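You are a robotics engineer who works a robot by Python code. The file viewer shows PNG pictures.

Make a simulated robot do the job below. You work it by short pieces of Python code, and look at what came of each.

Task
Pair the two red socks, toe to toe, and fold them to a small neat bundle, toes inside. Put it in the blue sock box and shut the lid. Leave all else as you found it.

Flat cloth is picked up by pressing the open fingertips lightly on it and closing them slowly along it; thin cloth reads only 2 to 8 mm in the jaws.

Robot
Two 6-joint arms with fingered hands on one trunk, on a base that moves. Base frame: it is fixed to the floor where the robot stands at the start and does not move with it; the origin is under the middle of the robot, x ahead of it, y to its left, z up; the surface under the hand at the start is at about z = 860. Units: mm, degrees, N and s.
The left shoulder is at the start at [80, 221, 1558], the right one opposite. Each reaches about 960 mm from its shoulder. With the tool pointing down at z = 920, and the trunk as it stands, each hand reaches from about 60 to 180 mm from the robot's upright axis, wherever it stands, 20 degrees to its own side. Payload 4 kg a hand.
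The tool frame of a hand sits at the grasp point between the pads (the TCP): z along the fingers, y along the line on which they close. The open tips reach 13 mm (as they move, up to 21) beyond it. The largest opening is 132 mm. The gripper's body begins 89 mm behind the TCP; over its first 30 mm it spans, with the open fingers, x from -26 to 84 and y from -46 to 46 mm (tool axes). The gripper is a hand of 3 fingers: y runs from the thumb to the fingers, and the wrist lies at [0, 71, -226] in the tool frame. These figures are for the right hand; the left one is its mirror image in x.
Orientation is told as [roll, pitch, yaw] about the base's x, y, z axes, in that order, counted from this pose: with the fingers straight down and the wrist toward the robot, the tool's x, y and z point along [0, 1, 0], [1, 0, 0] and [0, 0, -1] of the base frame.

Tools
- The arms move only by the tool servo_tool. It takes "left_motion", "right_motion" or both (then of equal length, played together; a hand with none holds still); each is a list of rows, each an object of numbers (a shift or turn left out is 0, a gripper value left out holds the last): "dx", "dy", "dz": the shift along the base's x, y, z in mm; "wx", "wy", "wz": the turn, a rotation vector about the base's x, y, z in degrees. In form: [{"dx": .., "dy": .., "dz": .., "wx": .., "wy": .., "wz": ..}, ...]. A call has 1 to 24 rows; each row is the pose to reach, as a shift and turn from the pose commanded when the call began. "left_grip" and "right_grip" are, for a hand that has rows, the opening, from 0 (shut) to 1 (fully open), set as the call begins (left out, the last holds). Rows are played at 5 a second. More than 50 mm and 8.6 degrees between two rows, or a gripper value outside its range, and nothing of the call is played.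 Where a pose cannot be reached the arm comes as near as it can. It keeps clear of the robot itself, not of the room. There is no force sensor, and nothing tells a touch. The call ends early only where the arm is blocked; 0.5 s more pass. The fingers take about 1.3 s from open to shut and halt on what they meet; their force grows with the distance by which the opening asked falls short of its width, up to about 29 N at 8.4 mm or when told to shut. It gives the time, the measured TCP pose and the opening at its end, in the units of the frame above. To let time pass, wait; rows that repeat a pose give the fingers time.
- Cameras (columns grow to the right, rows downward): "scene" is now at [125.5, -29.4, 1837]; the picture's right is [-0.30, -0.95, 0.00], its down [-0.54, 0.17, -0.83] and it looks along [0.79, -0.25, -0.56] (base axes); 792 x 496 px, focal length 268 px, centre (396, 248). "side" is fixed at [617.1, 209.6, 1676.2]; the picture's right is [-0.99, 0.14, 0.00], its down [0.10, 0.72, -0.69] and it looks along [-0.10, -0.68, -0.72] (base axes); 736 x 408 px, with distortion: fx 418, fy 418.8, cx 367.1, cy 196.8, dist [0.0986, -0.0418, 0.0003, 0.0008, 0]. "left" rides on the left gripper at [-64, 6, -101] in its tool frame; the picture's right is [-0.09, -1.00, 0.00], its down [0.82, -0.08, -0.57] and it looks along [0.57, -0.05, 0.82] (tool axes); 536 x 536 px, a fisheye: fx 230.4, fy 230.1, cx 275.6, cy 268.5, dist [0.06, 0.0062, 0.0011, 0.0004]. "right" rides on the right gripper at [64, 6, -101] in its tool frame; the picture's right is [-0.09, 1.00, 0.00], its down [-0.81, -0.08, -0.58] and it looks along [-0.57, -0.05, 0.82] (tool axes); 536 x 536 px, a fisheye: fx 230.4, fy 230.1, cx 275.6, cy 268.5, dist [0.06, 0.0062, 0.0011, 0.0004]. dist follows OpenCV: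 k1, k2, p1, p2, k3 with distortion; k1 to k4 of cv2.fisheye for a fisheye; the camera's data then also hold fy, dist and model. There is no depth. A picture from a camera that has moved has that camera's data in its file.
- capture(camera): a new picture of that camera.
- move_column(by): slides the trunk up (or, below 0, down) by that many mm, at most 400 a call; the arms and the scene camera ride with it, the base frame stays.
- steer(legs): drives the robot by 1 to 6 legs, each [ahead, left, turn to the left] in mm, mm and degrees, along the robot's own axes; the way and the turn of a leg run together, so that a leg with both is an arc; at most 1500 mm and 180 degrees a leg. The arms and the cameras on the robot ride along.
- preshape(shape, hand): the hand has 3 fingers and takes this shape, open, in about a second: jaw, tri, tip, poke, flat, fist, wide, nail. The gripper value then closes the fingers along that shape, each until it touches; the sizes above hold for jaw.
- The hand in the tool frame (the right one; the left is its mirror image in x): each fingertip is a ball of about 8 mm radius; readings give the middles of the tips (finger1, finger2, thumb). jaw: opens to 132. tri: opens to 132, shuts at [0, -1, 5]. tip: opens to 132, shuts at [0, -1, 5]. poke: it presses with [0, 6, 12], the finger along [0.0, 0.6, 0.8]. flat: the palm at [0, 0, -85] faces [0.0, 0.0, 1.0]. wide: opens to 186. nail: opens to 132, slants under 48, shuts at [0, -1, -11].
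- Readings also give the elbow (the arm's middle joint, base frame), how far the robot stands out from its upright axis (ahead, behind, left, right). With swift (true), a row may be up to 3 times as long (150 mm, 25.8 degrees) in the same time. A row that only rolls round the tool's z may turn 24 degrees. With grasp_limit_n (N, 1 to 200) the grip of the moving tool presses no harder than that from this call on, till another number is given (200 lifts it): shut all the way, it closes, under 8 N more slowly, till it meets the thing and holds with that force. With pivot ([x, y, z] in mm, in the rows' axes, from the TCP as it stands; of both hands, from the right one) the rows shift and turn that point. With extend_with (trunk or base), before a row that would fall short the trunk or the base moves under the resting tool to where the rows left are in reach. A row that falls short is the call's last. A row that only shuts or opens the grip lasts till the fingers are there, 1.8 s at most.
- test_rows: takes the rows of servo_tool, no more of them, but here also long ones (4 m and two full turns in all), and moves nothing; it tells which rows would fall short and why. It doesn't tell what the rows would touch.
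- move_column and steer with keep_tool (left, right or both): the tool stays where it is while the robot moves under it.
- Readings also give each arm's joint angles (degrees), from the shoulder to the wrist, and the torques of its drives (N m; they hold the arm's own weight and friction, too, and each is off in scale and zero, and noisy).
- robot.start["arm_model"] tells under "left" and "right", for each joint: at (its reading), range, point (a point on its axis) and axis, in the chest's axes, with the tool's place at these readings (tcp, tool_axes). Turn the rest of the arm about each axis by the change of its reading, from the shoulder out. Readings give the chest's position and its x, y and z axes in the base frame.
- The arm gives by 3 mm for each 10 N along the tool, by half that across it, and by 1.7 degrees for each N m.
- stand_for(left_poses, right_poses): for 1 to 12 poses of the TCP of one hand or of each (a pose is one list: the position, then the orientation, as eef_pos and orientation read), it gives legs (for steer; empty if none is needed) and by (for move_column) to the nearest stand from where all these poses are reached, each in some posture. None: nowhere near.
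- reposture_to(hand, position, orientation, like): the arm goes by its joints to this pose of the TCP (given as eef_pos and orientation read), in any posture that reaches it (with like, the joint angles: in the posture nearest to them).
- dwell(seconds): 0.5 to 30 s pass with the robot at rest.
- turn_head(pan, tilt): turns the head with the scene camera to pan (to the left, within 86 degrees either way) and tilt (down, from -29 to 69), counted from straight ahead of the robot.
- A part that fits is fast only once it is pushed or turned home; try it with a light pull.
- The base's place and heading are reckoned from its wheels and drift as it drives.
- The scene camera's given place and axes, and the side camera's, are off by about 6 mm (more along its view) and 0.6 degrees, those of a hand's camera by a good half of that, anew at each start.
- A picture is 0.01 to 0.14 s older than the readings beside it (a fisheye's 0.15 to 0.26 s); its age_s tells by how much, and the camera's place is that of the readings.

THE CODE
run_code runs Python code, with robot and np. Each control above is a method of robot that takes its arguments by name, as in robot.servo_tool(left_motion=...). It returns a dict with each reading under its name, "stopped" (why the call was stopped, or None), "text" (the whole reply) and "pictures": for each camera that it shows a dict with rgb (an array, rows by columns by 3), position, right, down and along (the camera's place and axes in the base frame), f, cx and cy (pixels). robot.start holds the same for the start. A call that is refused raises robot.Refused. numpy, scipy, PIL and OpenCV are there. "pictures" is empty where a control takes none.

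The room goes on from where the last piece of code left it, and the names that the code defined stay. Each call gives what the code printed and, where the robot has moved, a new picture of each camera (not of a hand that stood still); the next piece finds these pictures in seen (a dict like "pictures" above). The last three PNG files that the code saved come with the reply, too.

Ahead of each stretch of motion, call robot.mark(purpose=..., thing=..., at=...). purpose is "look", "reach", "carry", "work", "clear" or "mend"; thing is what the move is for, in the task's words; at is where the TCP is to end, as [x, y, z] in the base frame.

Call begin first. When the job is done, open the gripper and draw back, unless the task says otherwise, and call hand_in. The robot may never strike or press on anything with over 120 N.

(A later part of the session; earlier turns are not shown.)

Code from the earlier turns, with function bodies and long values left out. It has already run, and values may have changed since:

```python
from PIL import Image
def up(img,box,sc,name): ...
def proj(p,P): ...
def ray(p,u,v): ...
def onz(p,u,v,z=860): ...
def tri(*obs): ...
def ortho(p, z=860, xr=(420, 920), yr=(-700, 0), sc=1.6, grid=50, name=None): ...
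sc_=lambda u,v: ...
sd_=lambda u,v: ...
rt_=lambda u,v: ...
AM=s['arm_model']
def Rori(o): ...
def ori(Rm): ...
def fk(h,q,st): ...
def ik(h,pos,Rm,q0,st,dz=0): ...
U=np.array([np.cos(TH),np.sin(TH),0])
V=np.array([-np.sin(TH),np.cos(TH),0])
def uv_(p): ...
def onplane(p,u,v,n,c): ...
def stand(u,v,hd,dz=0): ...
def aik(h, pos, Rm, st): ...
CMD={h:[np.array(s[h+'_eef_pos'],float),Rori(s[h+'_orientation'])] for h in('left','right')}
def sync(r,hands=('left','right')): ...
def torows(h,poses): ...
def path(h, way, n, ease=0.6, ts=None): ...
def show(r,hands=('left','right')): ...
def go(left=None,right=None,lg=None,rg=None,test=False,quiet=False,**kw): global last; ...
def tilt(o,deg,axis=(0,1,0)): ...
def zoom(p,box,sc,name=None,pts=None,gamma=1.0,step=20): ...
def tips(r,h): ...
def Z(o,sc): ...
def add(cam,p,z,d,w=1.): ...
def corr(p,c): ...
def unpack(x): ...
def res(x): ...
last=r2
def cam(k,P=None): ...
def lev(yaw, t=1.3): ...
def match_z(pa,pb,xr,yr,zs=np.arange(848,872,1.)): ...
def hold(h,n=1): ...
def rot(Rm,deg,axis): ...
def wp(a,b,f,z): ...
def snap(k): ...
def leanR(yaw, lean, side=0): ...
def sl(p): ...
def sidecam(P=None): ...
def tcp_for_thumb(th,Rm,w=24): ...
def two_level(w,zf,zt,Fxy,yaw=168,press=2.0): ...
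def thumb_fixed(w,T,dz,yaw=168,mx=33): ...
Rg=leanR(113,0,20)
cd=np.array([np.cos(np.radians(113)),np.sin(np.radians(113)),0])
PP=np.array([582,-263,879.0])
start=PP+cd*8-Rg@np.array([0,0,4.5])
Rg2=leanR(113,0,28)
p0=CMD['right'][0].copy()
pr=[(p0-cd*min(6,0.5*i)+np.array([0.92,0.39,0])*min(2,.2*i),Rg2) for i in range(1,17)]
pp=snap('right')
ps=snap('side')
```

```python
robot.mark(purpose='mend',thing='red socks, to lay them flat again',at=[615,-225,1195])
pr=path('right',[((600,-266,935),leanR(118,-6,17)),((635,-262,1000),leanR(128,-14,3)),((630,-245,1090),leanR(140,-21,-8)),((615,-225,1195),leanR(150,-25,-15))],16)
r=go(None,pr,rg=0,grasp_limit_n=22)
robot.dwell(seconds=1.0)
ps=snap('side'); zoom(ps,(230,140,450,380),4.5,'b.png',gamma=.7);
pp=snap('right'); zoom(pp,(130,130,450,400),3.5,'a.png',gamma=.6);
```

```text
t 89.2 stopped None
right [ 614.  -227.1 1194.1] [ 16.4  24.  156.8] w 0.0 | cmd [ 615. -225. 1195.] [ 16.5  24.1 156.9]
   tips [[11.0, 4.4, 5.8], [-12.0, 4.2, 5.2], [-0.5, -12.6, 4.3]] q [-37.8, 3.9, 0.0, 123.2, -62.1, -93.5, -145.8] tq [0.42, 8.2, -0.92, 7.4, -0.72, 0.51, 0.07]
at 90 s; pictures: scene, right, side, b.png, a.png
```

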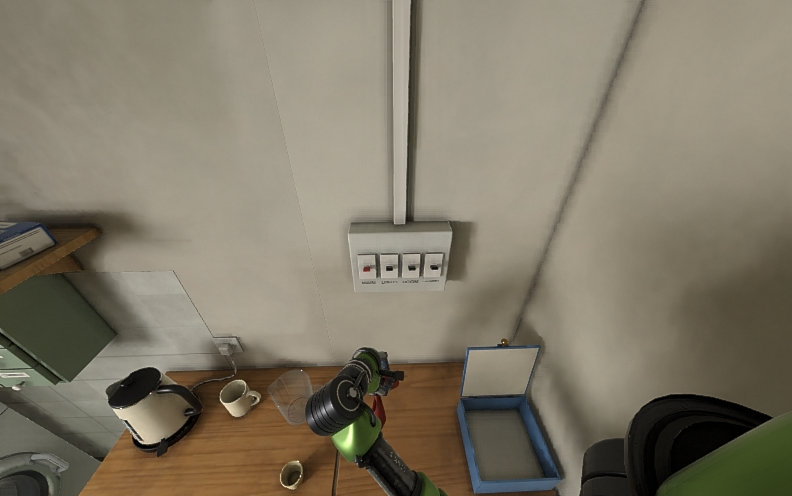

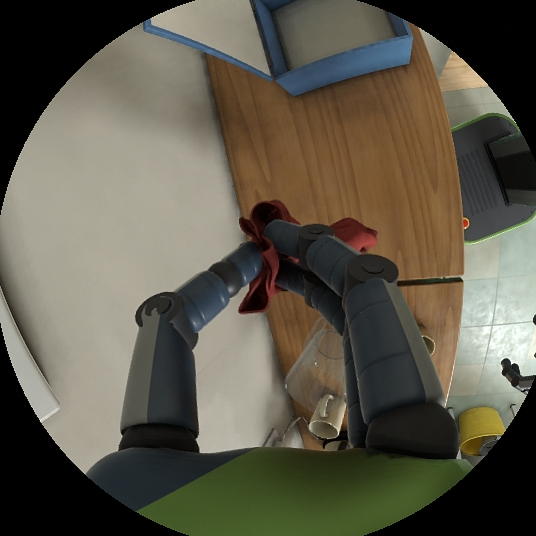

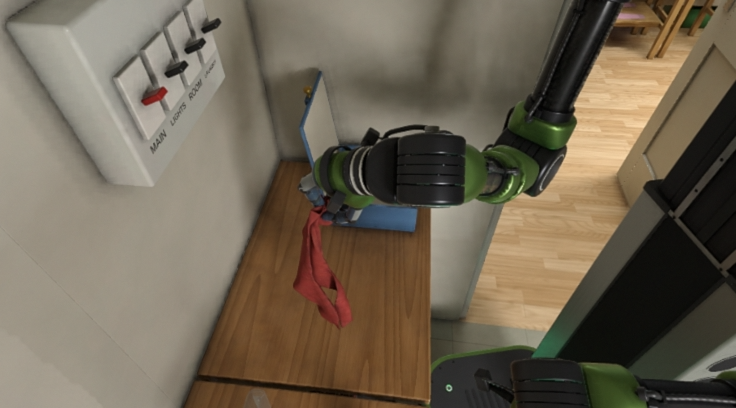

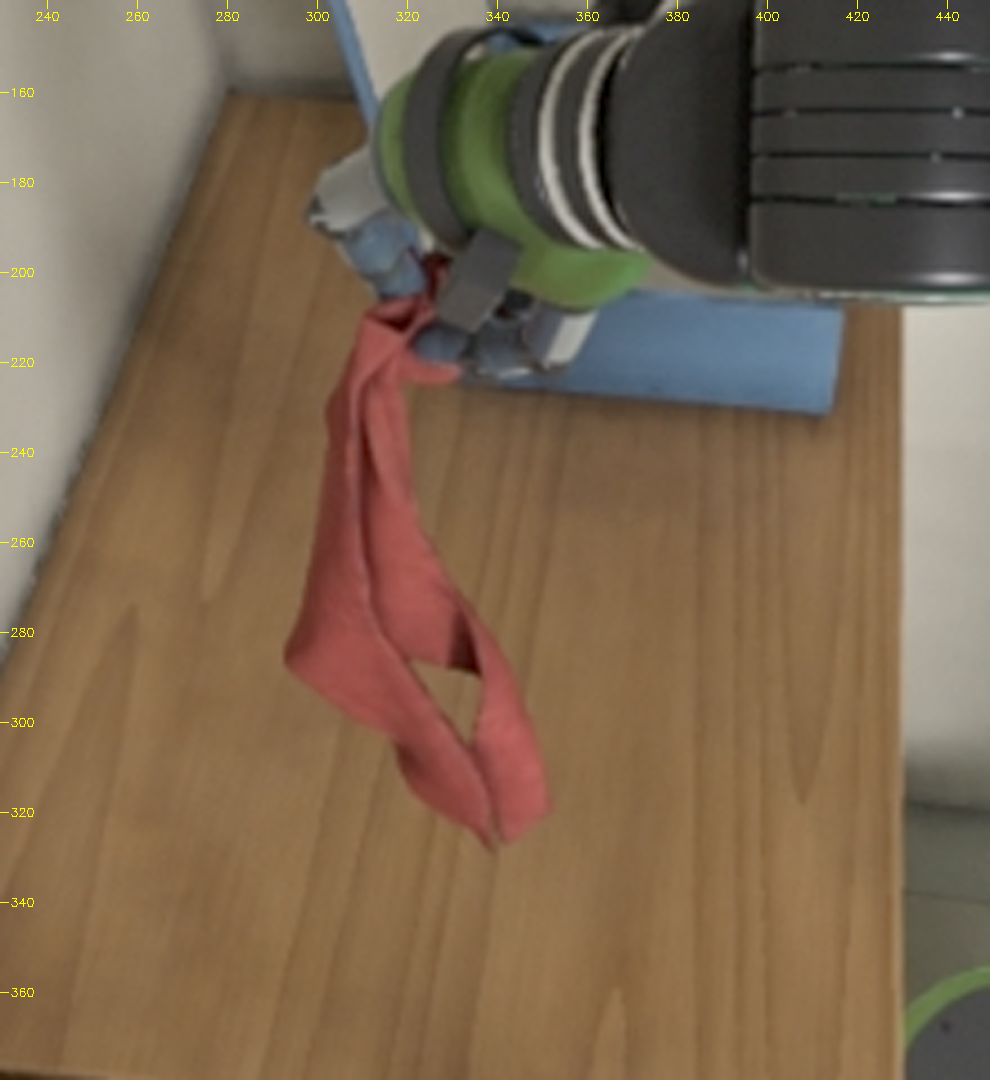

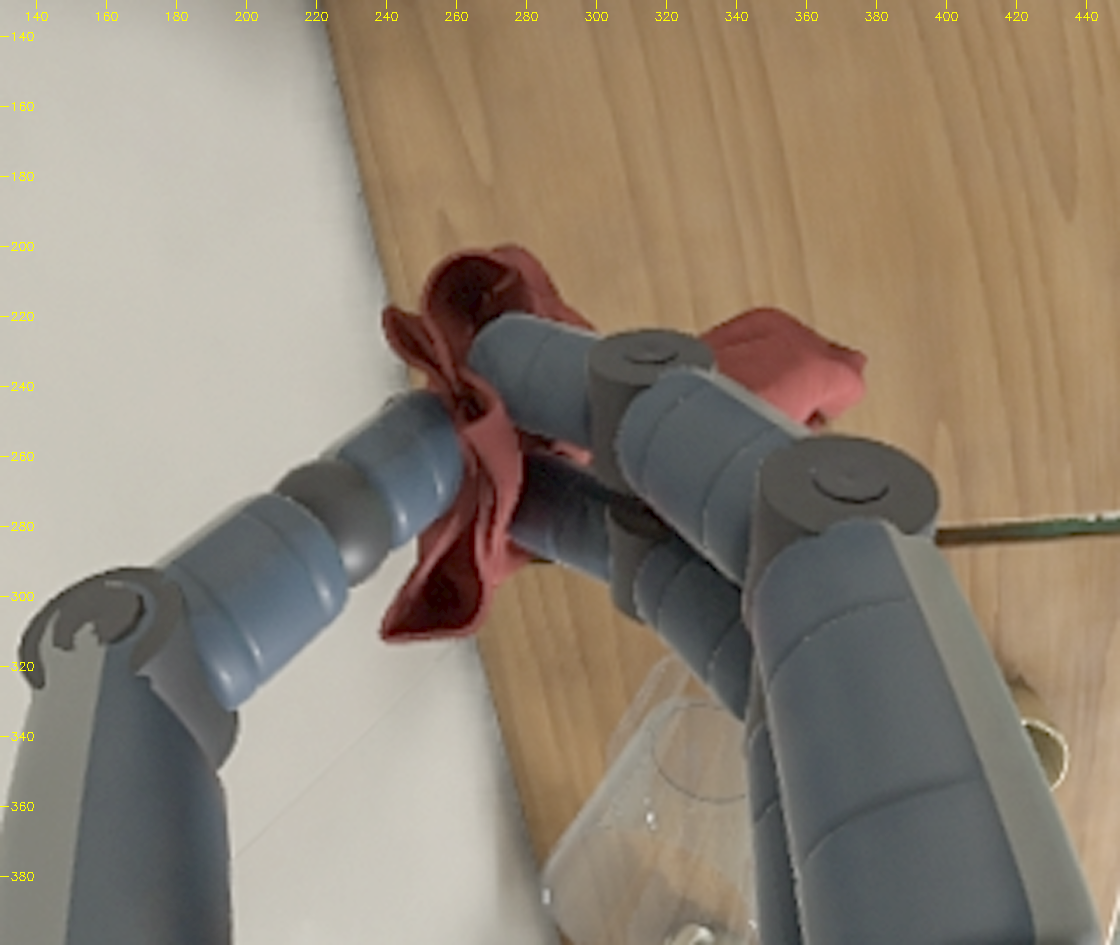

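```python
ims=[]
for i in range(3):
    ps=snap('side'); ims.append(zoom(ps,(280,195,365,340),5.5,gamma=.7))
Image.fromarray(np.hstack(ims)).save('a.png')
pc=snap('scene'); zoom(pc,(345,360,425,450),10,'b.png',gamma=.7)
pp=snap('left'); zoom(pp,(0,0,536,536),2,'c.png',gamma=.7);
```

```text
at 90 s; pictures: a.png, b.png, c.png
```

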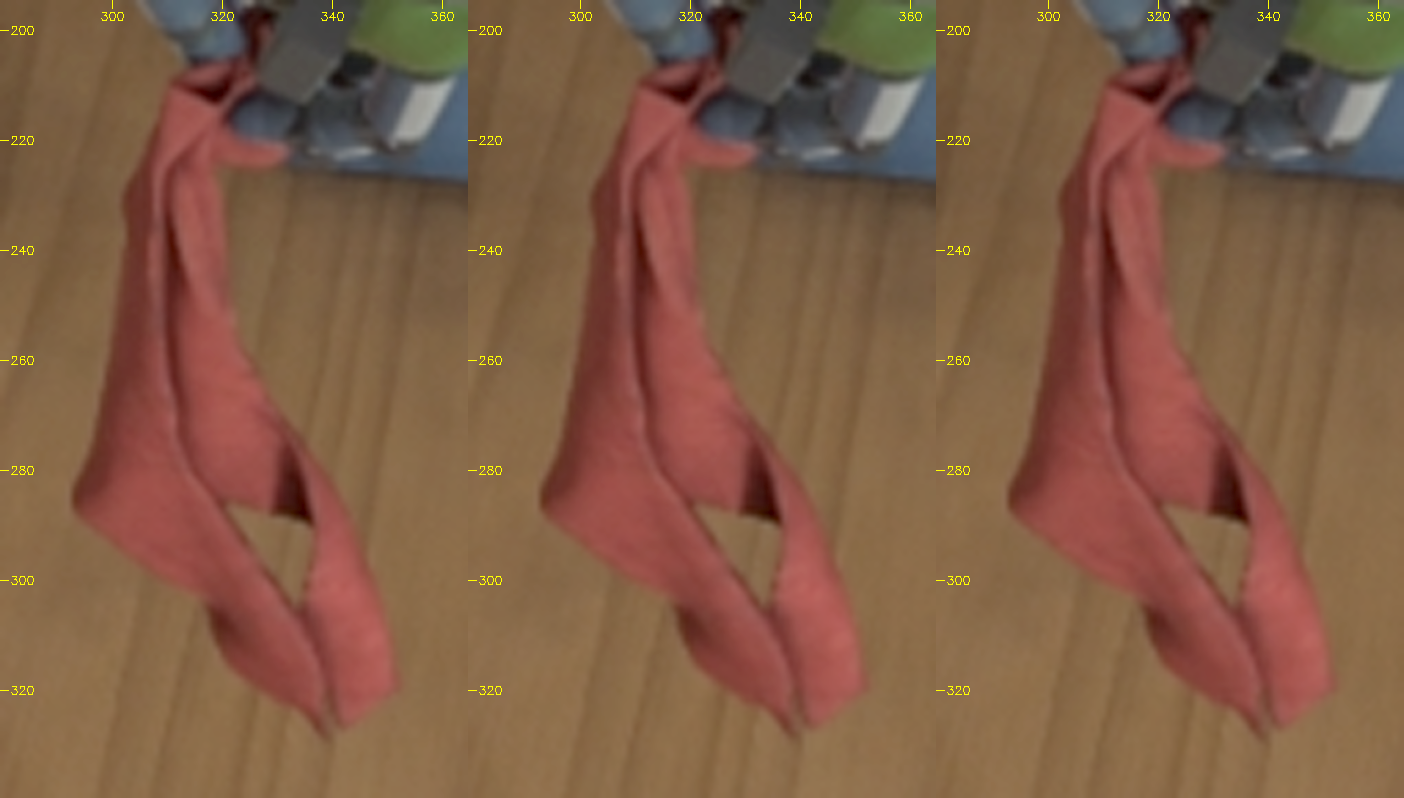

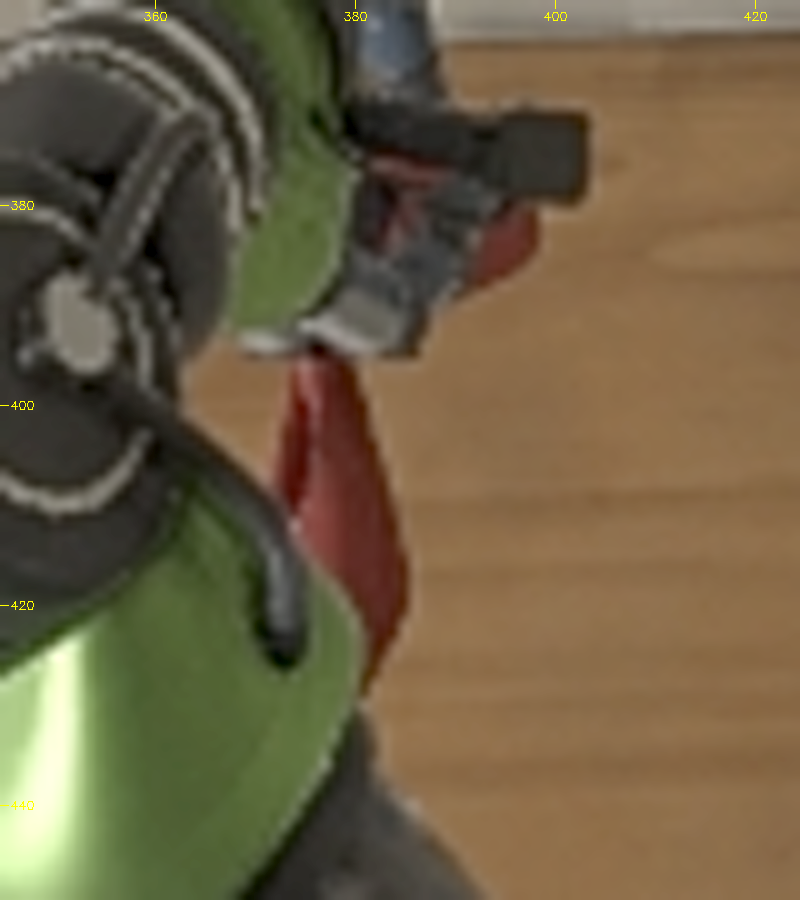

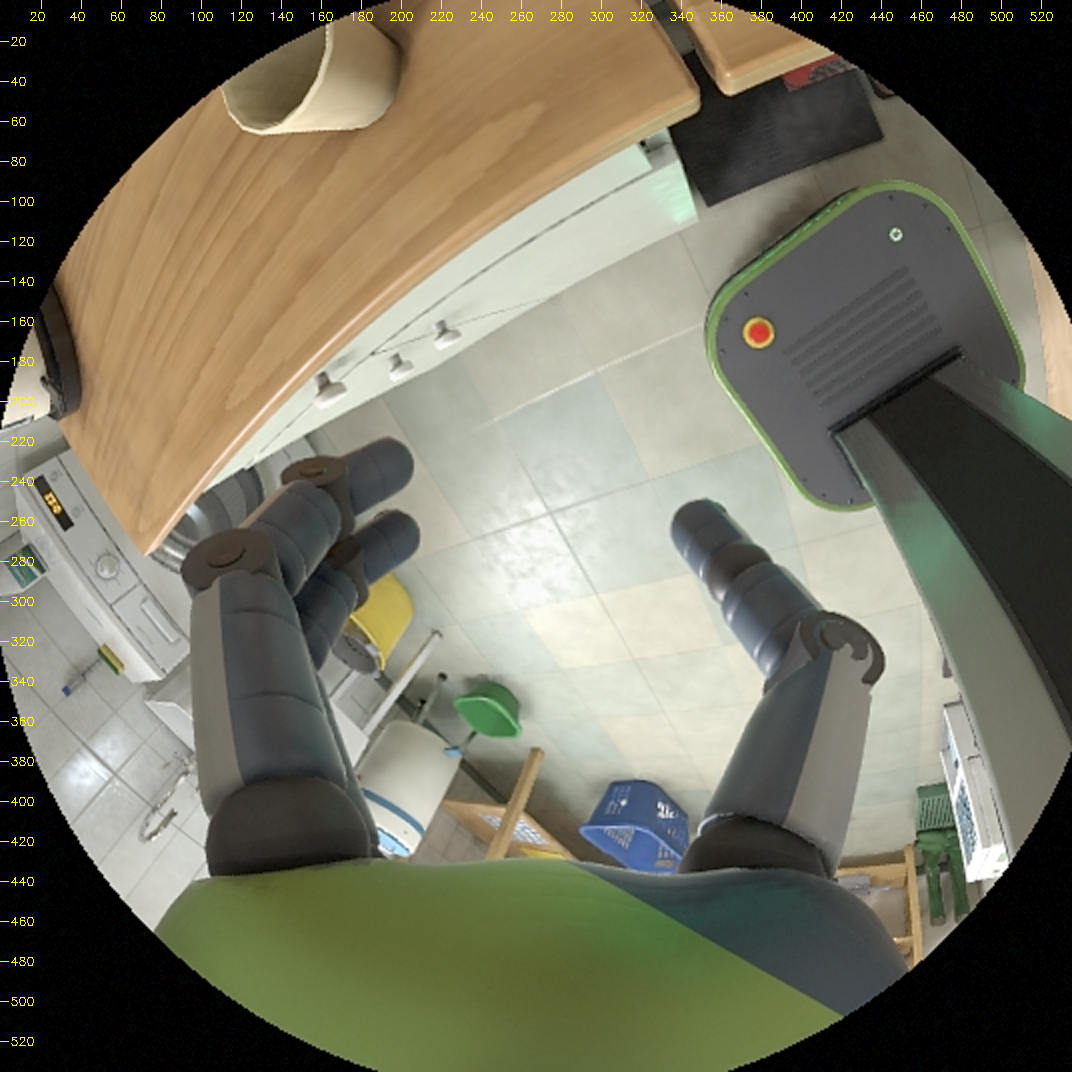

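```python
ps=snap('side'); pc=snap('scene'); pr=snap('right')
zoom(ps,(200,100,460,400),4,'s.png')
from PIL import Image
Image.fromarray(pc['rgb']).resize((1584,992),Image.LANCZOS).save('c.png')
Image.fromarray(pr['rgb']).resize((1072,1072),Image.LANCZOS).save('r.png')
import inspect
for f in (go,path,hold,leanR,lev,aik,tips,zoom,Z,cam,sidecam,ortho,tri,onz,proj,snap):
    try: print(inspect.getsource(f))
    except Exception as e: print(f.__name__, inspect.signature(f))
print(CMD)
print(last['text'][:2500])
```

```text
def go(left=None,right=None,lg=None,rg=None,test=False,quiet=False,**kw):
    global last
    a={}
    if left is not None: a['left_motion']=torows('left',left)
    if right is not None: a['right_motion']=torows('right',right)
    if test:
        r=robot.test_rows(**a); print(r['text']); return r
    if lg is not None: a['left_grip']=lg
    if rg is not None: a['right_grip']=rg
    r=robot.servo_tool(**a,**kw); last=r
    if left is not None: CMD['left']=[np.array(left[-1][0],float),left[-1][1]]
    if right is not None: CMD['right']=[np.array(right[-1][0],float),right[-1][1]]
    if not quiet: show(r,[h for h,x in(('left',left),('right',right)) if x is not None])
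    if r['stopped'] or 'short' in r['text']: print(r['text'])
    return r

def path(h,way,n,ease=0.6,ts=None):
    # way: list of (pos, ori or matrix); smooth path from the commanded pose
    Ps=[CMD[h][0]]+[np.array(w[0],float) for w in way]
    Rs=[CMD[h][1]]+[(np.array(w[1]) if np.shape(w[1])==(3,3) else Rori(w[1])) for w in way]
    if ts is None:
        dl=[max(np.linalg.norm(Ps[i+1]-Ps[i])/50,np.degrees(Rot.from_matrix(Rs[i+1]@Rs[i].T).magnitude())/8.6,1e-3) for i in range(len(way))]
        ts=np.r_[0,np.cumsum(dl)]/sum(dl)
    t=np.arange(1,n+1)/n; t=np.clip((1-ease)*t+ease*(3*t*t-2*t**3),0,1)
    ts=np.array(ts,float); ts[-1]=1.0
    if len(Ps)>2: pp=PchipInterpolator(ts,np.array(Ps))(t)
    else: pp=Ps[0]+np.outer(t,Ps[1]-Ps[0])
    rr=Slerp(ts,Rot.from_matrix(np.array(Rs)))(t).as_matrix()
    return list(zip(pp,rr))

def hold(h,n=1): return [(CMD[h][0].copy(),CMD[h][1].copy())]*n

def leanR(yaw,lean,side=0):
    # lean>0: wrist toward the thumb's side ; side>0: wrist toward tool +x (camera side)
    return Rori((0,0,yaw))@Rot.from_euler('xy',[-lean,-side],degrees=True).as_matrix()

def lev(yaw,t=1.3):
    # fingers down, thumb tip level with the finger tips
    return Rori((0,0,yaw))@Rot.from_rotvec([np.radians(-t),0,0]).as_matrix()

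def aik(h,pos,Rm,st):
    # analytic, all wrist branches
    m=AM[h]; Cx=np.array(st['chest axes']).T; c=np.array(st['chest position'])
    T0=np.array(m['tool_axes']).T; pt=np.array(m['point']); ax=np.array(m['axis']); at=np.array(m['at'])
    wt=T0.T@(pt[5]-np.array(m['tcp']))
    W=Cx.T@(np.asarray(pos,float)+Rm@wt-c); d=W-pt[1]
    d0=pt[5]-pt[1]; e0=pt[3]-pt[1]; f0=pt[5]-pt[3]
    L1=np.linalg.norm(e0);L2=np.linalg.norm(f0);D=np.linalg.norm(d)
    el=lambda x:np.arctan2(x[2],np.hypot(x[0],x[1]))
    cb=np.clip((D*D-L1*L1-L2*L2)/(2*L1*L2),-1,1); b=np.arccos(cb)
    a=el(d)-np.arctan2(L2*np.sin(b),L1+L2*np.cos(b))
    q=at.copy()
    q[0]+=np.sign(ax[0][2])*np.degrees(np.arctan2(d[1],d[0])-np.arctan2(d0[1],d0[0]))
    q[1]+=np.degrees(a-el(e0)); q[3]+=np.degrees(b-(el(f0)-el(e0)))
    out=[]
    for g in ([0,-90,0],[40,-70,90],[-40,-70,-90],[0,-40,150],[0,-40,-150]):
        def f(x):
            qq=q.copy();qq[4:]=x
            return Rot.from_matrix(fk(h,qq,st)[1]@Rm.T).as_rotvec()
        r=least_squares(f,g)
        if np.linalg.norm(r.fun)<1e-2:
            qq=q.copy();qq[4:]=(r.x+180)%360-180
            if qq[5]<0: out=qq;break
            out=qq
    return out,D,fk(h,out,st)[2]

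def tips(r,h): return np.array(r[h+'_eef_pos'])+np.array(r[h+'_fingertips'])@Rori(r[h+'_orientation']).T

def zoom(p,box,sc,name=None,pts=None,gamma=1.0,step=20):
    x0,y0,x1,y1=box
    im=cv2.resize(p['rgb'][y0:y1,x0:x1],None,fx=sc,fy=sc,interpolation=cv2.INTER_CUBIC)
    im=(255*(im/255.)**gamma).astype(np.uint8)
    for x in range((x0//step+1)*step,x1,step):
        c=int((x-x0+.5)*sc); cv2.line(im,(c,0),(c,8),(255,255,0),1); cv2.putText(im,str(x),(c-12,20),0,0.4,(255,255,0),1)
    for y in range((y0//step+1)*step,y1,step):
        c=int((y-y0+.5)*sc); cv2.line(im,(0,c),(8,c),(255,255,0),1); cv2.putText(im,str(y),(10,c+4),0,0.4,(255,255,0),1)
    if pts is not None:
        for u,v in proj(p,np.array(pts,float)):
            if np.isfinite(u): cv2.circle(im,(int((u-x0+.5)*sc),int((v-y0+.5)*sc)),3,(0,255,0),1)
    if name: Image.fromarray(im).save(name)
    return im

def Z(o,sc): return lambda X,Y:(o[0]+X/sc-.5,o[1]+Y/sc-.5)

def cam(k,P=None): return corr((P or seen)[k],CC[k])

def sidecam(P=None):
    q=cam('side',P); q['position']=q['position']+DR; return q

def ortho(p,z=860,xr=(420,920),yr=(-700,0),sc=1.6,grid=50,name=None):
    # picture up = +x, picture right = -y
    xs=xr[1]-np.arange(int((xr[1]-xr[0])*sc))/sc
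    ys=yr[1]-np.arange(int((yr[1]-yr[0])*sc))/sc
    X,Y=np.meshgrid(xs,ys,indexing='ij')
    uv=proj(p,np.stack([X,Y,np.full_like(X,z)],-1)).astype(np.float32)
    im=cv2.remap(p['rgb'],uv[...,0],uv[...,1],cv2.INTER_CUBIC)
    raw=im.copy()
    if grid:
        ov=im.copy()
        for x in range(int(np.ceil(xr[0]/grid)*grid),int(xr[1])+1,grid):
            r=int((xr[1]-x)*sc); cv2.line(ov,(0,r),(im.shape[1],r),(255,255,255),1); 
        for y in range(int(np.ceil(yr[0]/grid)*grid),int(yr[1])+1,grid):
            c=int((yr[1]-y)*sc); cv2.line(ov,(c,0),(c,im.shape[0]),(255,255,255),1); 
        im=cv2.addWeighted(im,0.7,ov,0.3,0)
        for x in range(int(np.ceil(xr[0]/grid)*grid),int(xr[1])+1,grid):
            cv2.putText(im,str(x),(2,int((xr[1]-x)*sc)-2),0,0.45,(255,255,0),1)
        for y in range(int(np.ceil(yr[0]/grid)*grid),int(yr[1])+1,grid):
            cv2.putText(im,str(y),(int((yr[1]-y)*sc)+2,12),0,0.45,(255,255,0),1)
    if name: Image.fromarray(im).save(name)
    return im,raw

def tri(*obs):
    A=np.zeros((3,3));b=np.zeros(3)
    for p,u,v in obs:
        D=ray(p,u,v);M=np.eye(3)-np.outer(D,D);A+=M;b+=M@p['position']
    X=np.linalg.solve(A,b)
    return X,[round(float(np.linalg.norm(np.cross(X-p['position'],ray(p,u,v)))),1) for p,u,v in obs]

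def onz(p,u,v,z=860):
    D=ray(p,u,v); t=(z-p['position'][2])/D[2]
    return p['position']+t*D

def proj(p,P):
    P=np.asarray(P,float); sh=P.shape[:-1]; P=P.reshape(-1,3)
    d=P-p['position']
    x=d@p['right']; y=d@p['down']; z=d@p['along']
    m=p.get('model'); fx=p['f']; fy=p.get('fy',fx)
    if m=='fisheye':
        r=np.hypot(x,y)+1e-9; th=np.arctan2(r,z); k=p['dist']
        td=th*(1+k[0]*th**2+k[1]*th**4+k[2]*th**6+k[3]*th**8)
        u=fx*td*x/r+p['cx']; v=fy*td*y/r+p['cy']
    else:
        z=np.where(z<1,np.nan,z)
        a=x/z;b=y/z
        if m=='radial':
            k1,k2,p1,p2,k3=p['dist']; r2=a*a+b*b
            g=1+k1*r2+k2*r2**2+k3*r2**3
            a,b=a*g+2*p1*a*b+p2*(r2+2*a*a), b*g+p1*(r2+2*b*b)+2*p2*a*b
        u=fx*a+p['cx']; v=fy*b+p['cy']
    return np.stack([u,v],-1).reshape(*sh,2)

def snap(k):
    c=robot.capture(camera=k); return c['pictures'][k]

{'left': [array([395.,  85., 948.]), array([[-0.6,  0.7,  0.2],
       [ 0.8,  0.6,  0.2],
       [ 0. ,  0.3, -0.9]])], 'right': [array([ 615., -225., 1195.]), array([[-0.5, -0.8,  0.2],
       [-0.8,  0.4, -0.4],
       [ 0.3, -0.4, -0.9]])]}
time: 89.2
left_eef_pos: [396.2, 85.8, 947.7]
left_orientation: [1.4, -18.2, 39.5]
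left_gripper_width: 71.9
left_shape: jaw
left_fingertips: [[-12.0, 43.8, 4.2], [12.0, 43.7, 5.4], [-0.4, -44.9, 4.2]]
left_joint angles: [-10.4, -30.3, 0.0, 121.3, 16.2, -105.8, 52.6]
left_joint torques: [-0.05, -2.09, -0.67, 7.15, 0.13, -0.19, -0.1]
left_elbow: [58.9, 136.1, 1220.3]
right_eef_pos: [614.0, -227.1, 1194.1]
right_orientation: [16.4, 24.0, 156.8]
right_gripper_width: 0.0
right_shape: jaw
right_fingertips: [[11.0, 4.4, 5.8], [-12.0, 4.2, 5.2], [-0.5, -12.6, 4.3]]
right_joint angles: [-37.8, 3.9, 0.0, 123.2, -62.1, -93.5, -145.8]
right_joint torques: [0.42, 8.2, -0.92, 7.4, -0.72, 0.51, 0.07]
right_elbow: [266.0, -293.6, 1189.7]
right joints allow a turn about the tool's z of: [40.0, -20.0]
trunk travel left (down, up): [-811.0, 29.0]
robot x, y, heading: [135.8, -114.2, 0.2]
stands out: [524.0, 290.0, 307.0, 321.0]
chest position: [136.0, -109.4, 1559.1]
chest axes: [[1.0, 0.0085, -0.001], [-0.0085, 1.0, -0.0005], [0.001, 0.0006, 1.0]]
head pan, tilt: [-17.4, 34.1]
at 90 s; pictures: s.png, c.png, r.png
```

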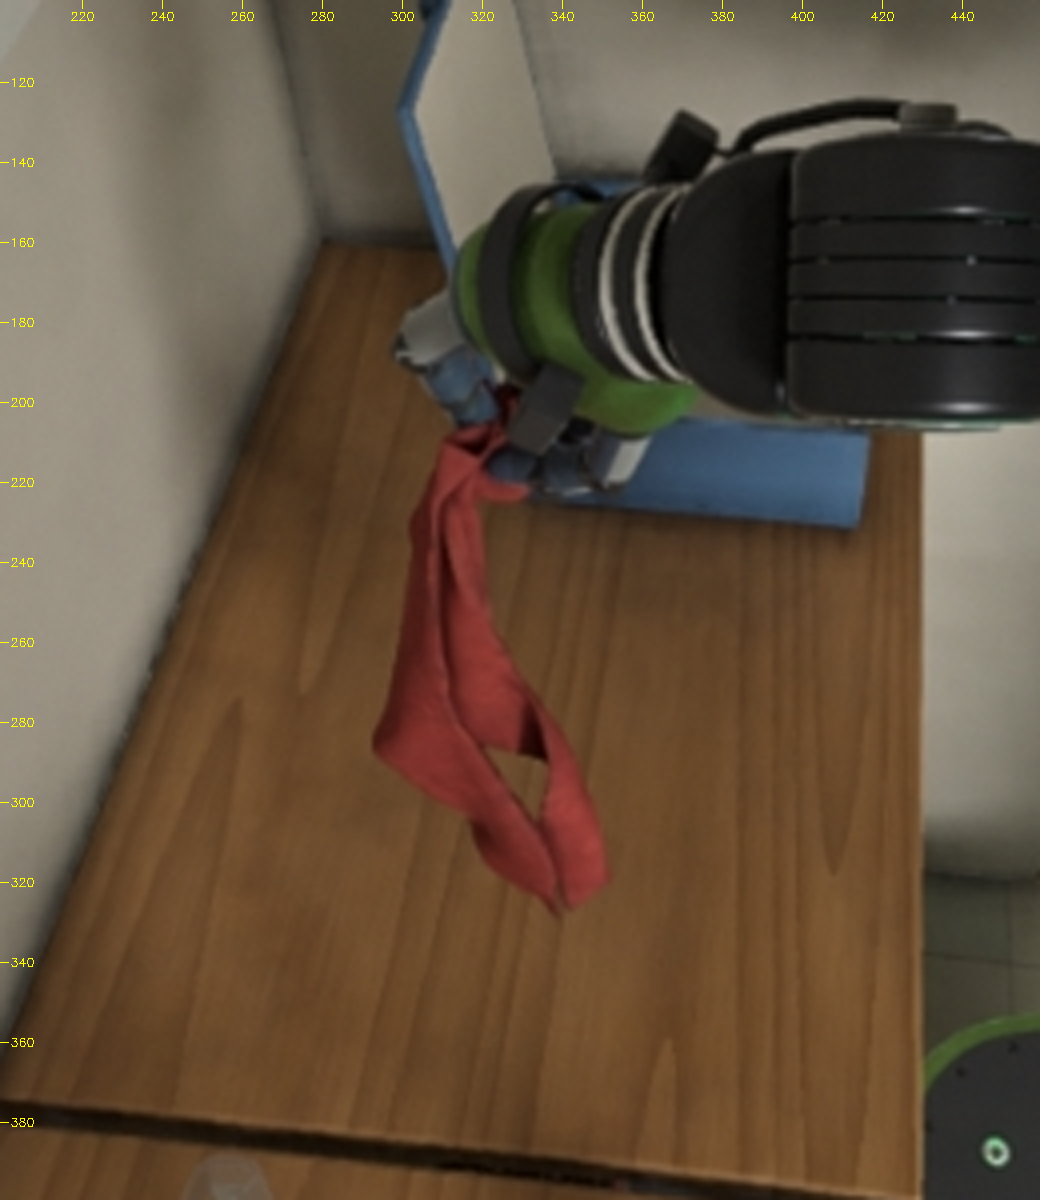

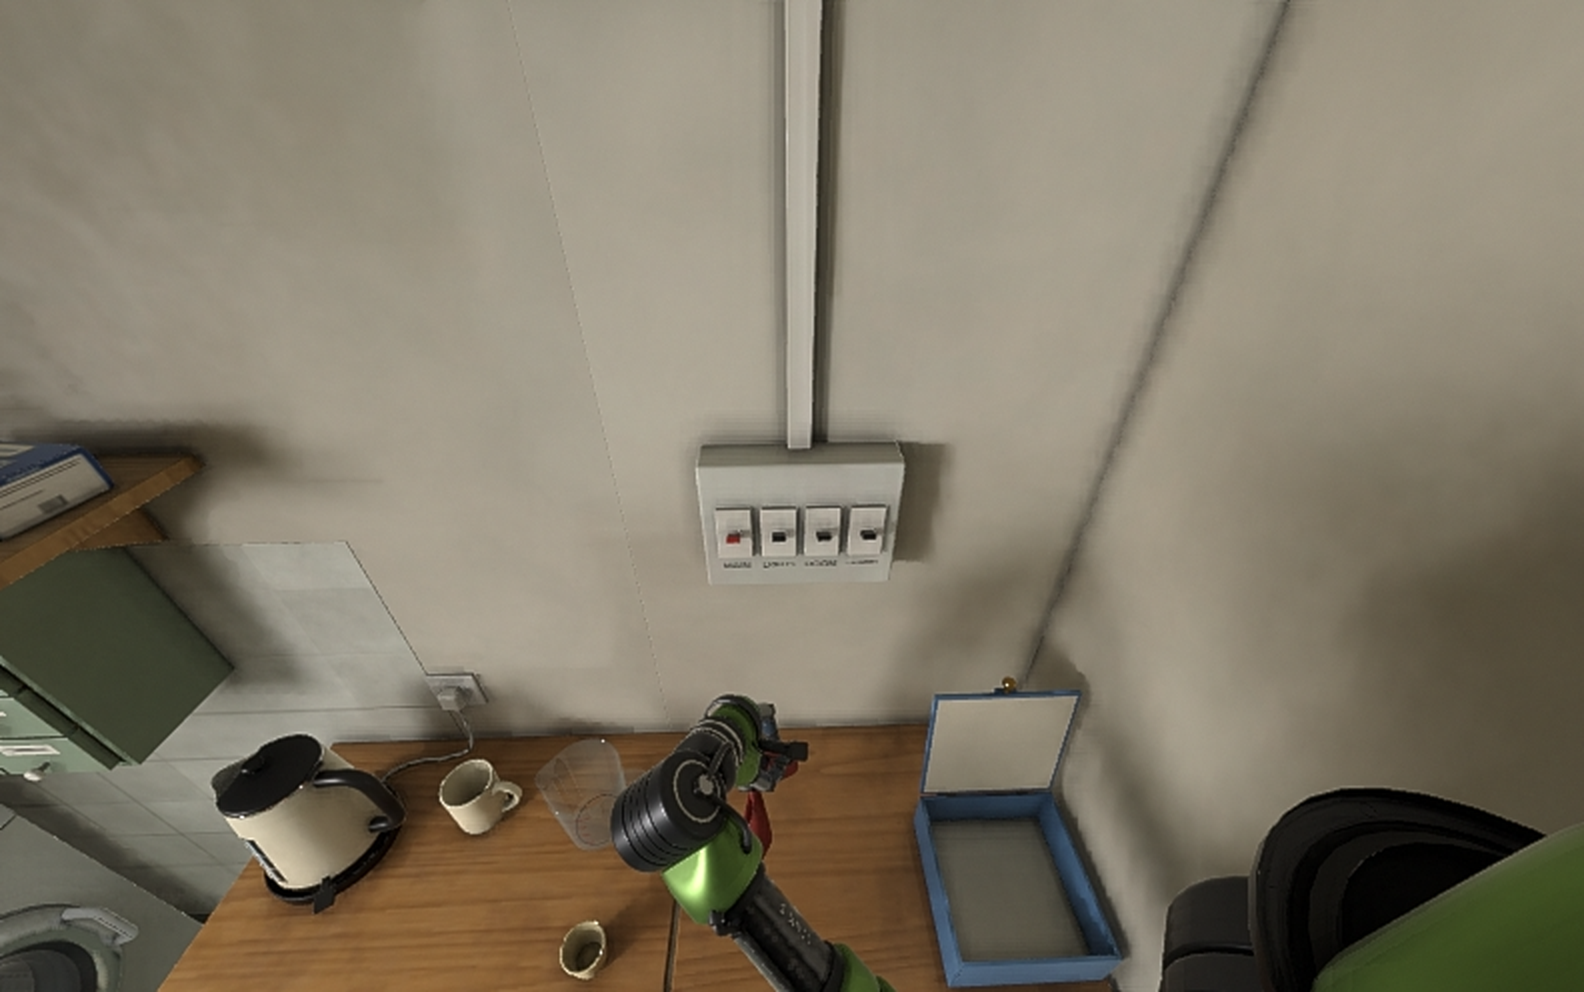

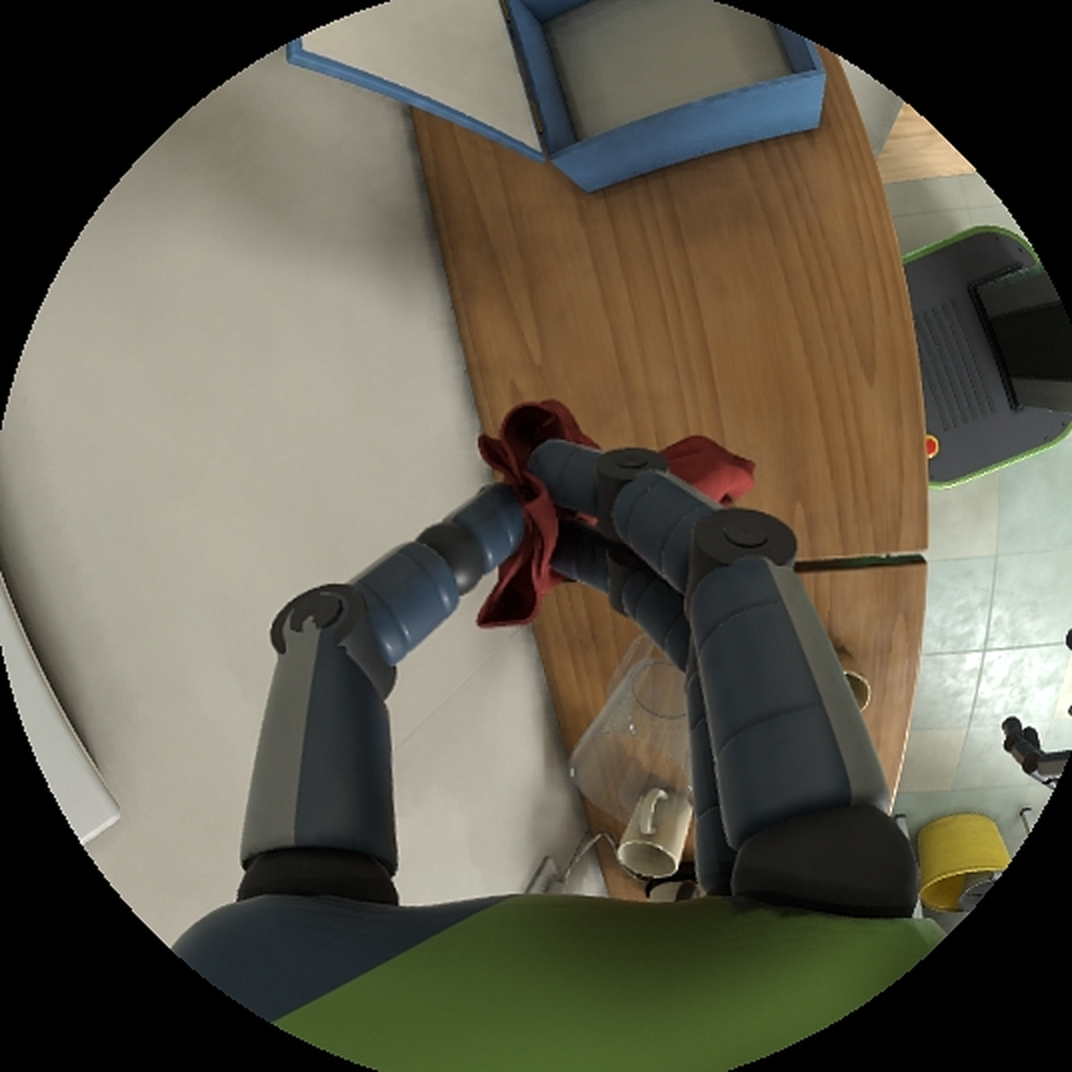

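```python
ims=[snap('side')['rgb'].astype(float) for i in range(6)]
pa=dict(ps); pa['rgb']=np.mean(ims,0).astype(np.uint8)
im=zoom(pa,(280,190,370,340),8,None,gamma=1.0,step=10)
r=im[...,0].astype(float); g=np.clip((r-70)/(200-70),0,1)*255
Image.fromarray(np.hstack([im,np.dstack([g]*3).astype(np.uint8)])).save('s.png')
zoom(pr,(220,180,400,330),6,'r.png',gamma=0.7)
zoom(pc,(350,350,420,440),10,'c.png',gamma=0.7)
```

```text
at 90 s; pictures: s.png, r.png, c.png
```

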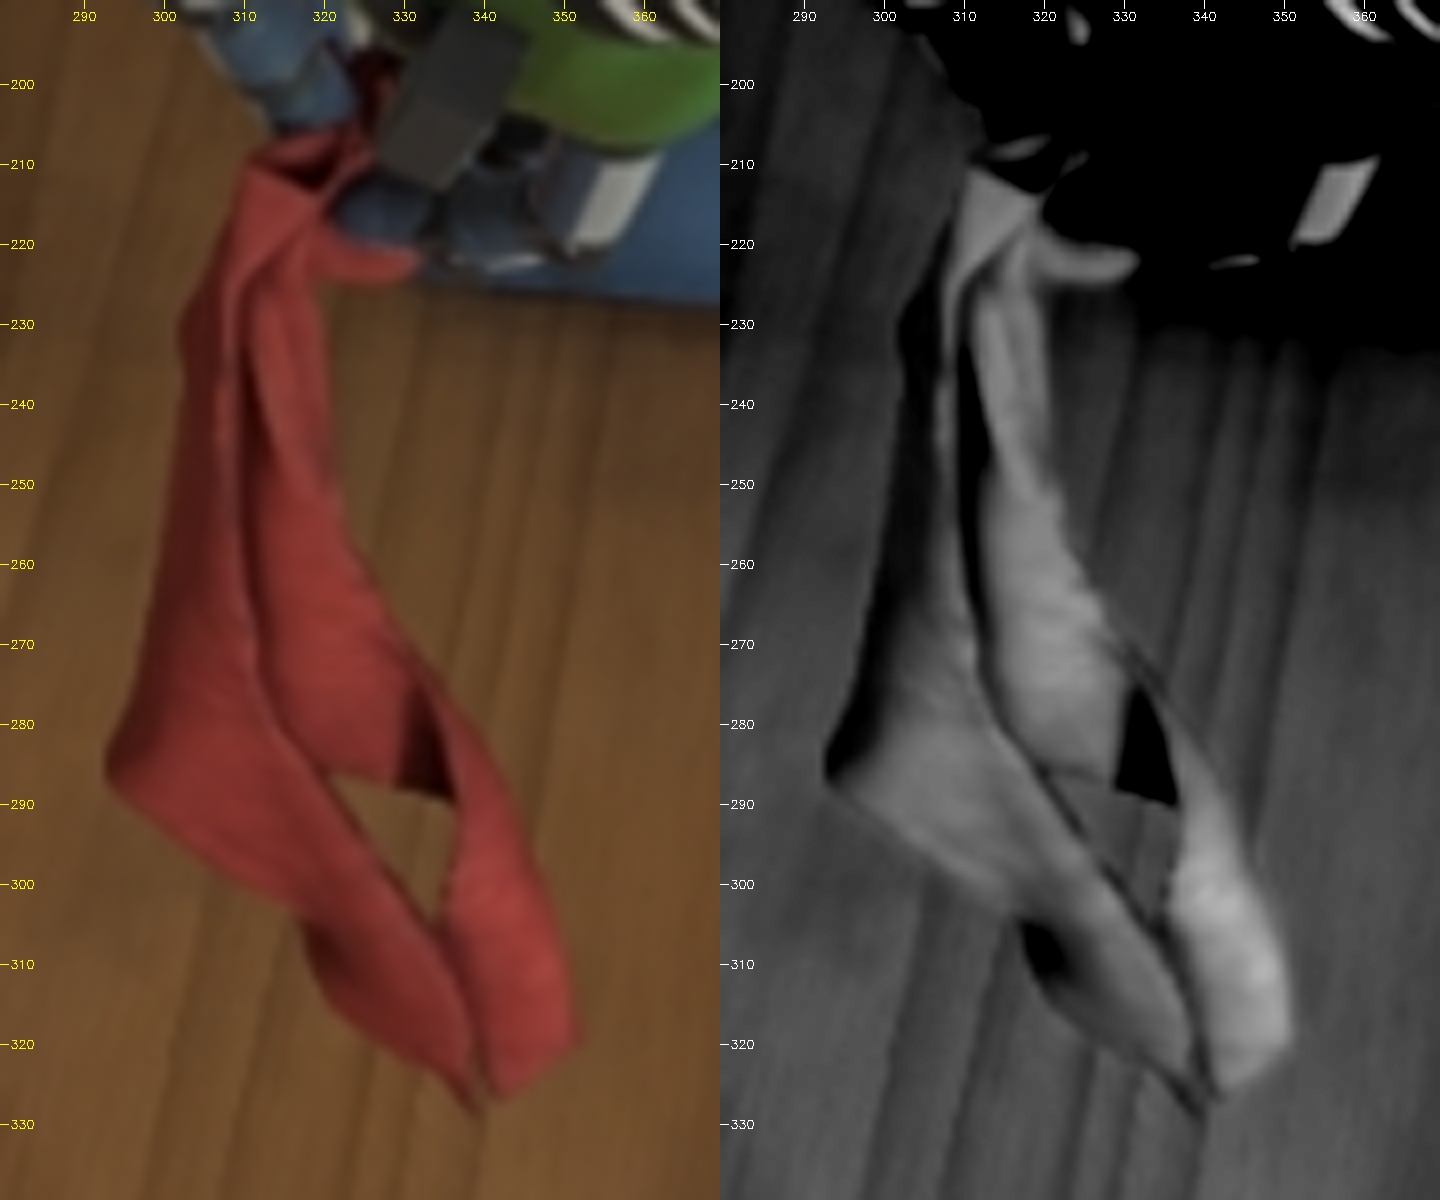

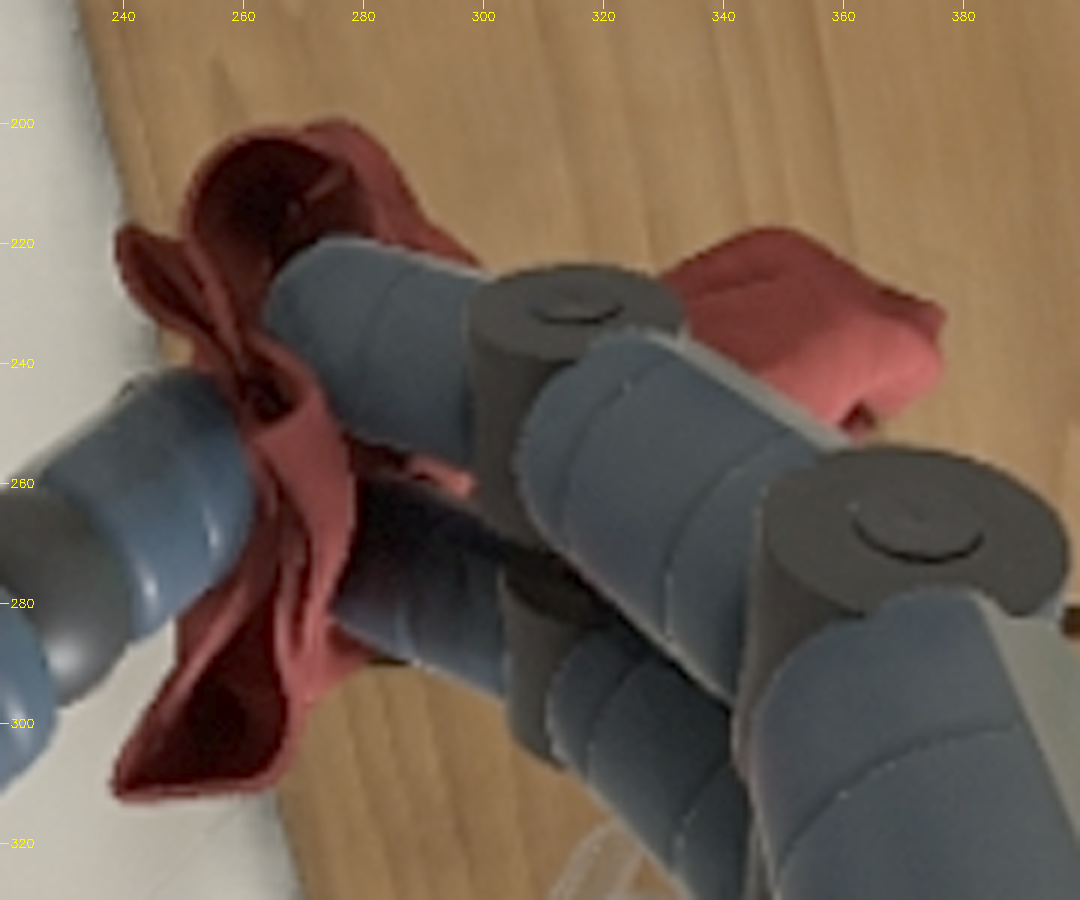

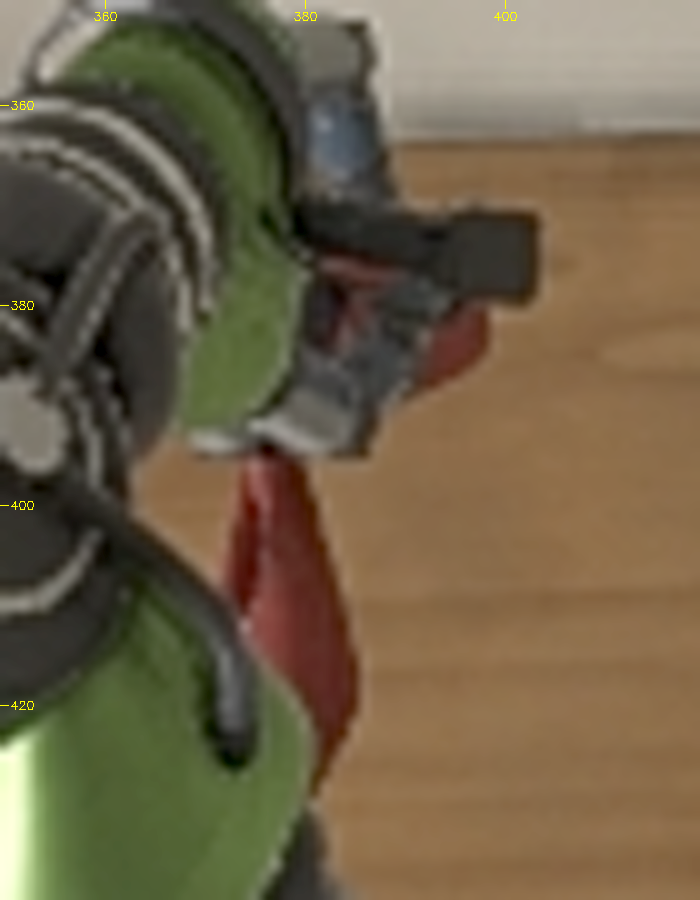

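```python
P={'side':ps,'right':pr,'scene':pc}
S_=sidecam(P); R_=cam('right',P); C_=cam('scene',P)
for nm,a,b in [('Btoe1',(376,232),(351,319)),('Btoe2',(374,243),(351,319)),('Btoe3',(376,232),(342,327)),('x',(348,218),(343,290))]:
    print(nm,tri((R_,*a),(S_,*b)))
for z in (880,900,920): print(z,onz(S_,340,328,z),onz(S_,351,319,z),onz(C_,381,428,z))
for z in (1000,1020,1040): print('heelA',z,onz(S_,293,286,z),onz(C_,398,382,z))
print(tri((S_,293,286),(C_,398,383)))
print(AM['right']['range'])
def bp(u,v,z=0): return u*U+v*V+np.array([0,0,z])
for pos,R in [((490,-116,1195),leanR(130,-25,-15)),((490,-116,1195),leanR(130,-10,-15)),((449,-157,1195),leanR(140,-25,-15)),((470,-135,1195),leanR(135,-20,-15)),((709,-376,890),leanR(150,30,0)),((709,-376,890),leanR(145,25,0))]:
    q,D,pts=aik('right',pos,R,last); print(pos,q.round(),round(D),pts[3].round(),pts[5].round())
for pos,R in [((575,-115,876),lev(90)),((575,-115,876),lev(-90)),((610,-320,890),lev(110)),((610,-320,890),lev(-70)),((610,-320,890),leanR(-70,25,0)),((610,-320,890),leanR(110,0,15)),((610,-320,890),leanR(110,0,-15))]:
    q,D,pts=aik('left',pos,R,last); print(pos,q.round(),round(D),pts[3].round(),pts[5].round())
```

```text
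Btoe1 (array([ 589.9, -179.6,  911.3]), [0.5, 0.5])
Btoe2 (array([ 593.8, -168. ,  935.2]), [2.7, 2.7])
Btoe3 (array([ 600.6, -177. ,  886. ]), [8.9, 8.9])
x (array([ 606.9, -218.8,  960.2]), [6.9, 6.9])
880 [ 613.5 -180.1  880. ] [ 589.4 -196.   880. ] [ 627.8 -209.   880. ]
900 [ 613.5 -170.2  900. ] [ 590.1 -185.6  900. ] [ 620.  -207.5  900. ]
920 [ 613.6 -160.2  920. ] [ 590.7 -175.2  920. ] [ 612.1 -206.   920. ]
heelA 1000 [ 691.4 -214.1 1000. ] [ 692.4 -285.1 1000. ]
heelA 1020 [ 689.1 -201.3 1020. ] [ 681.9 -281.6 1020. ]
heelA 1040 [ 686.9 -188.6 1040. ] [ 671.3 -278.1 1040. ]
(array([ 715.1, -285.3,  916.1]), [20.1, 20.1])
[[-107.0, 107.0], [-66.0, 124.0], [0.0, 0.0], [2.0, 147.0], [-164.0, 164.0], [-115.0, 115.0], [-172.0, 172.0]]
(490, -116, 1195) [ -60.   12.    0.  112.  -83. -125. -133.] 463 [ 271. -229. 1201.] [ 422.   35. 1363.]
(490, -116, 1195) [ -53.   14.    0.  116.  -70. -131. -133.] 445 [ 290. -227. 1205.] [ 462.    2. 1397.]
(449, -157, 1195) [ -65.    1.    0.  126.  -82. -121. -137.] 393 [ 232. -288. 1185.] [ 356.  -21. 1363.]
(470, -135, 1195) [ -59.    8.    0.  121.  -78. -125. -136.] 422 [ 257. -253. 1193.] [ 403.    0. 1376.]
(709, -376, 890) [   8.   32.    0.   39.   -4.  -63. -156.] 701 [ 443. -360. 1264.] [ 754. -402. 1121.]
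(709, -376, 890) [   8.   27.    0.   50.   -8.  -63. -149.] 683 [ 414. -354. 1242.] [ 735. -394. 1124.]
(575, -115, 876) [-24.   4.   0.  77.  38. -69. 104.] 607 [ 270.   86. 1188.] [ 575.  -49. 1103.]
(575, -115, 876) [ -39.   16.    0.   62.  -30. -103.  -52.] 655 [ 320.   24. 1210.] [ 575. -180. 1103.]
(610, -320, 890) [-45.  28.   0.  45.  24. -41. 141.] 691 [ 360.  -35. 1248.] [ 588. -258. 1117.]
(610, -320, 890) [-50.  50.   0.  12. -13. -99. -18.] 787 [ 412. -123. 1347.] [ 597. -339. 1154.]
(610, -320, 890) [-46.  37.   0.  32.  -6. -83. -23.] 711 [ 387.  -71. 1283.] [ 600. -290. 1124.]
(610, -320, 890) [-51.  23.   0.  53.   3. -34. 153.] 676 [ 325.  -25. 1229.] [ 531. -273. 1108.]
(610, -320, 890) [-39.  38.   0.  27.  46. -44. 126.] 715 [ 411.  -49. 1286.] [ 641. -233. 1108.]
at 90 s; pictures: none, as the robot has not moved
```

```python
for pos in [(615,-225,1190),(580,-200,1190),(560,-160,1190),(540,-130,1190)]:
    print(pos)
    for yaw in (130,150,170):
        s=''
        for lean,side in ((-15,-15),(-5,-15),(0,-10),(0,0),(10,-10),(-10,0)):
            q,D,pts=aik('right',pos,leanR(yaw,lean,side),last); s+=' (%d,%d): %4d %4d |'%(lean,side,q[5],q[6])
        print('  ',yaw,s)
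print(robot.start['arm_model']['right']['point'])
```

```text
(615, -225, 1190)
   130  (-15,-15): -111 -138 | (-5,-15): -117 -139 | (0,-10): -118 -137 | (0,0): -114 -131 | (10,-10): -123 -136 | (-10,0): -109 -129 |
   150  (-15,-15): -100 -149 | (-5,-15): -107 -151 | (0,-10): -109 -149 | (0,0): -105 -144 | (10,-10): -116 -150 | (-10,0):  -98 -142 |
   170  (-15,-15):  -88 -161 | (-5,-15):  -98 -164 | (0,-10): -102 -163 | (0,0):  -99 -160 | (10,-10): -110 -164 | (-10,0):  -89 -157 |
(580, -200, 1190)
   130  (-15,-15): -116 -137 | (-5,-15): -121 -138 | (0,-10): -122 -135 | (0,0): -117 -128 | (10,-10): -127 -134 | (-10,0): -113 -127 |
   150  (-15,-15): -104 -146 | (-5,-15): -111 -149 | (0,-10): -113 -147 | (0,0): -109 -141 | (10,-10): -119 -147 | (-10,0): -102 -139 |
   170  (-15,-15):  -92 -157 | (-5,-15): -101 -161 | (0,-10): -105 -160 | (0,0): -102 -156 | (10,-10): -113 -161 | (-10,0):  -92 -153 |
(560, -160, 1190)
   130  (-15,-15): -120 -134 | (-5,-15): -124 -135 | (0,-10): -125 -131 | (0,0): -121 -124 | (10,-10): -129 -130 | (-10,0): -117 -124 |
   150  (-15,-15): -108 -143 | (-5,-15): -114 -145 | (0,-10): -116 -143 | (0,0): -111 -137 | (10,-10): -122 -143 | (-10,0): -105 -134 |
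   170  (-15,-15):  -96 -153 | (-5,-15): -104 -157 | (0,-10): -107 -156 | (0,0): -104 -151 | (10,-10): -115 -157 | (-10,0):  -95 -148 |
(540, -130, 1190)
   130  (-15,-15): -123 -132 | (-5,-15): -127 -132 | (0,-10): -128 -128 | (0,0): -123 -121 | (10,-10): -132 -126 | (-10,0): -120 -121 |
   150  (-15,-15): -111 -141 | (-5,-15): -117 -142 | (0,-10): -118 -140 | (0,0): -114 -134 | (10,-10): -124 -140 | (-10,0): -109 -131 |
   170  (-15,-15):  -99 -150 | (-5,-15): -107 -154 | (0,-10): -110 -152 | (0,0): -106 -147 | (10,-10): -117 -153 | (-10,0):  -98 -144 |
[[74.2, -219.4, 104.2], [74.5, -219.5, 0.6], [145.3, -219.6, -86.8], [340.1, -219.8, -266.9], [437.3, -219.8, -329.8], [663.2, -219.9, -385.3], [618.5, -219.9, -439.2]]
at 90 s; pictures: none, as the robot has not moved
```

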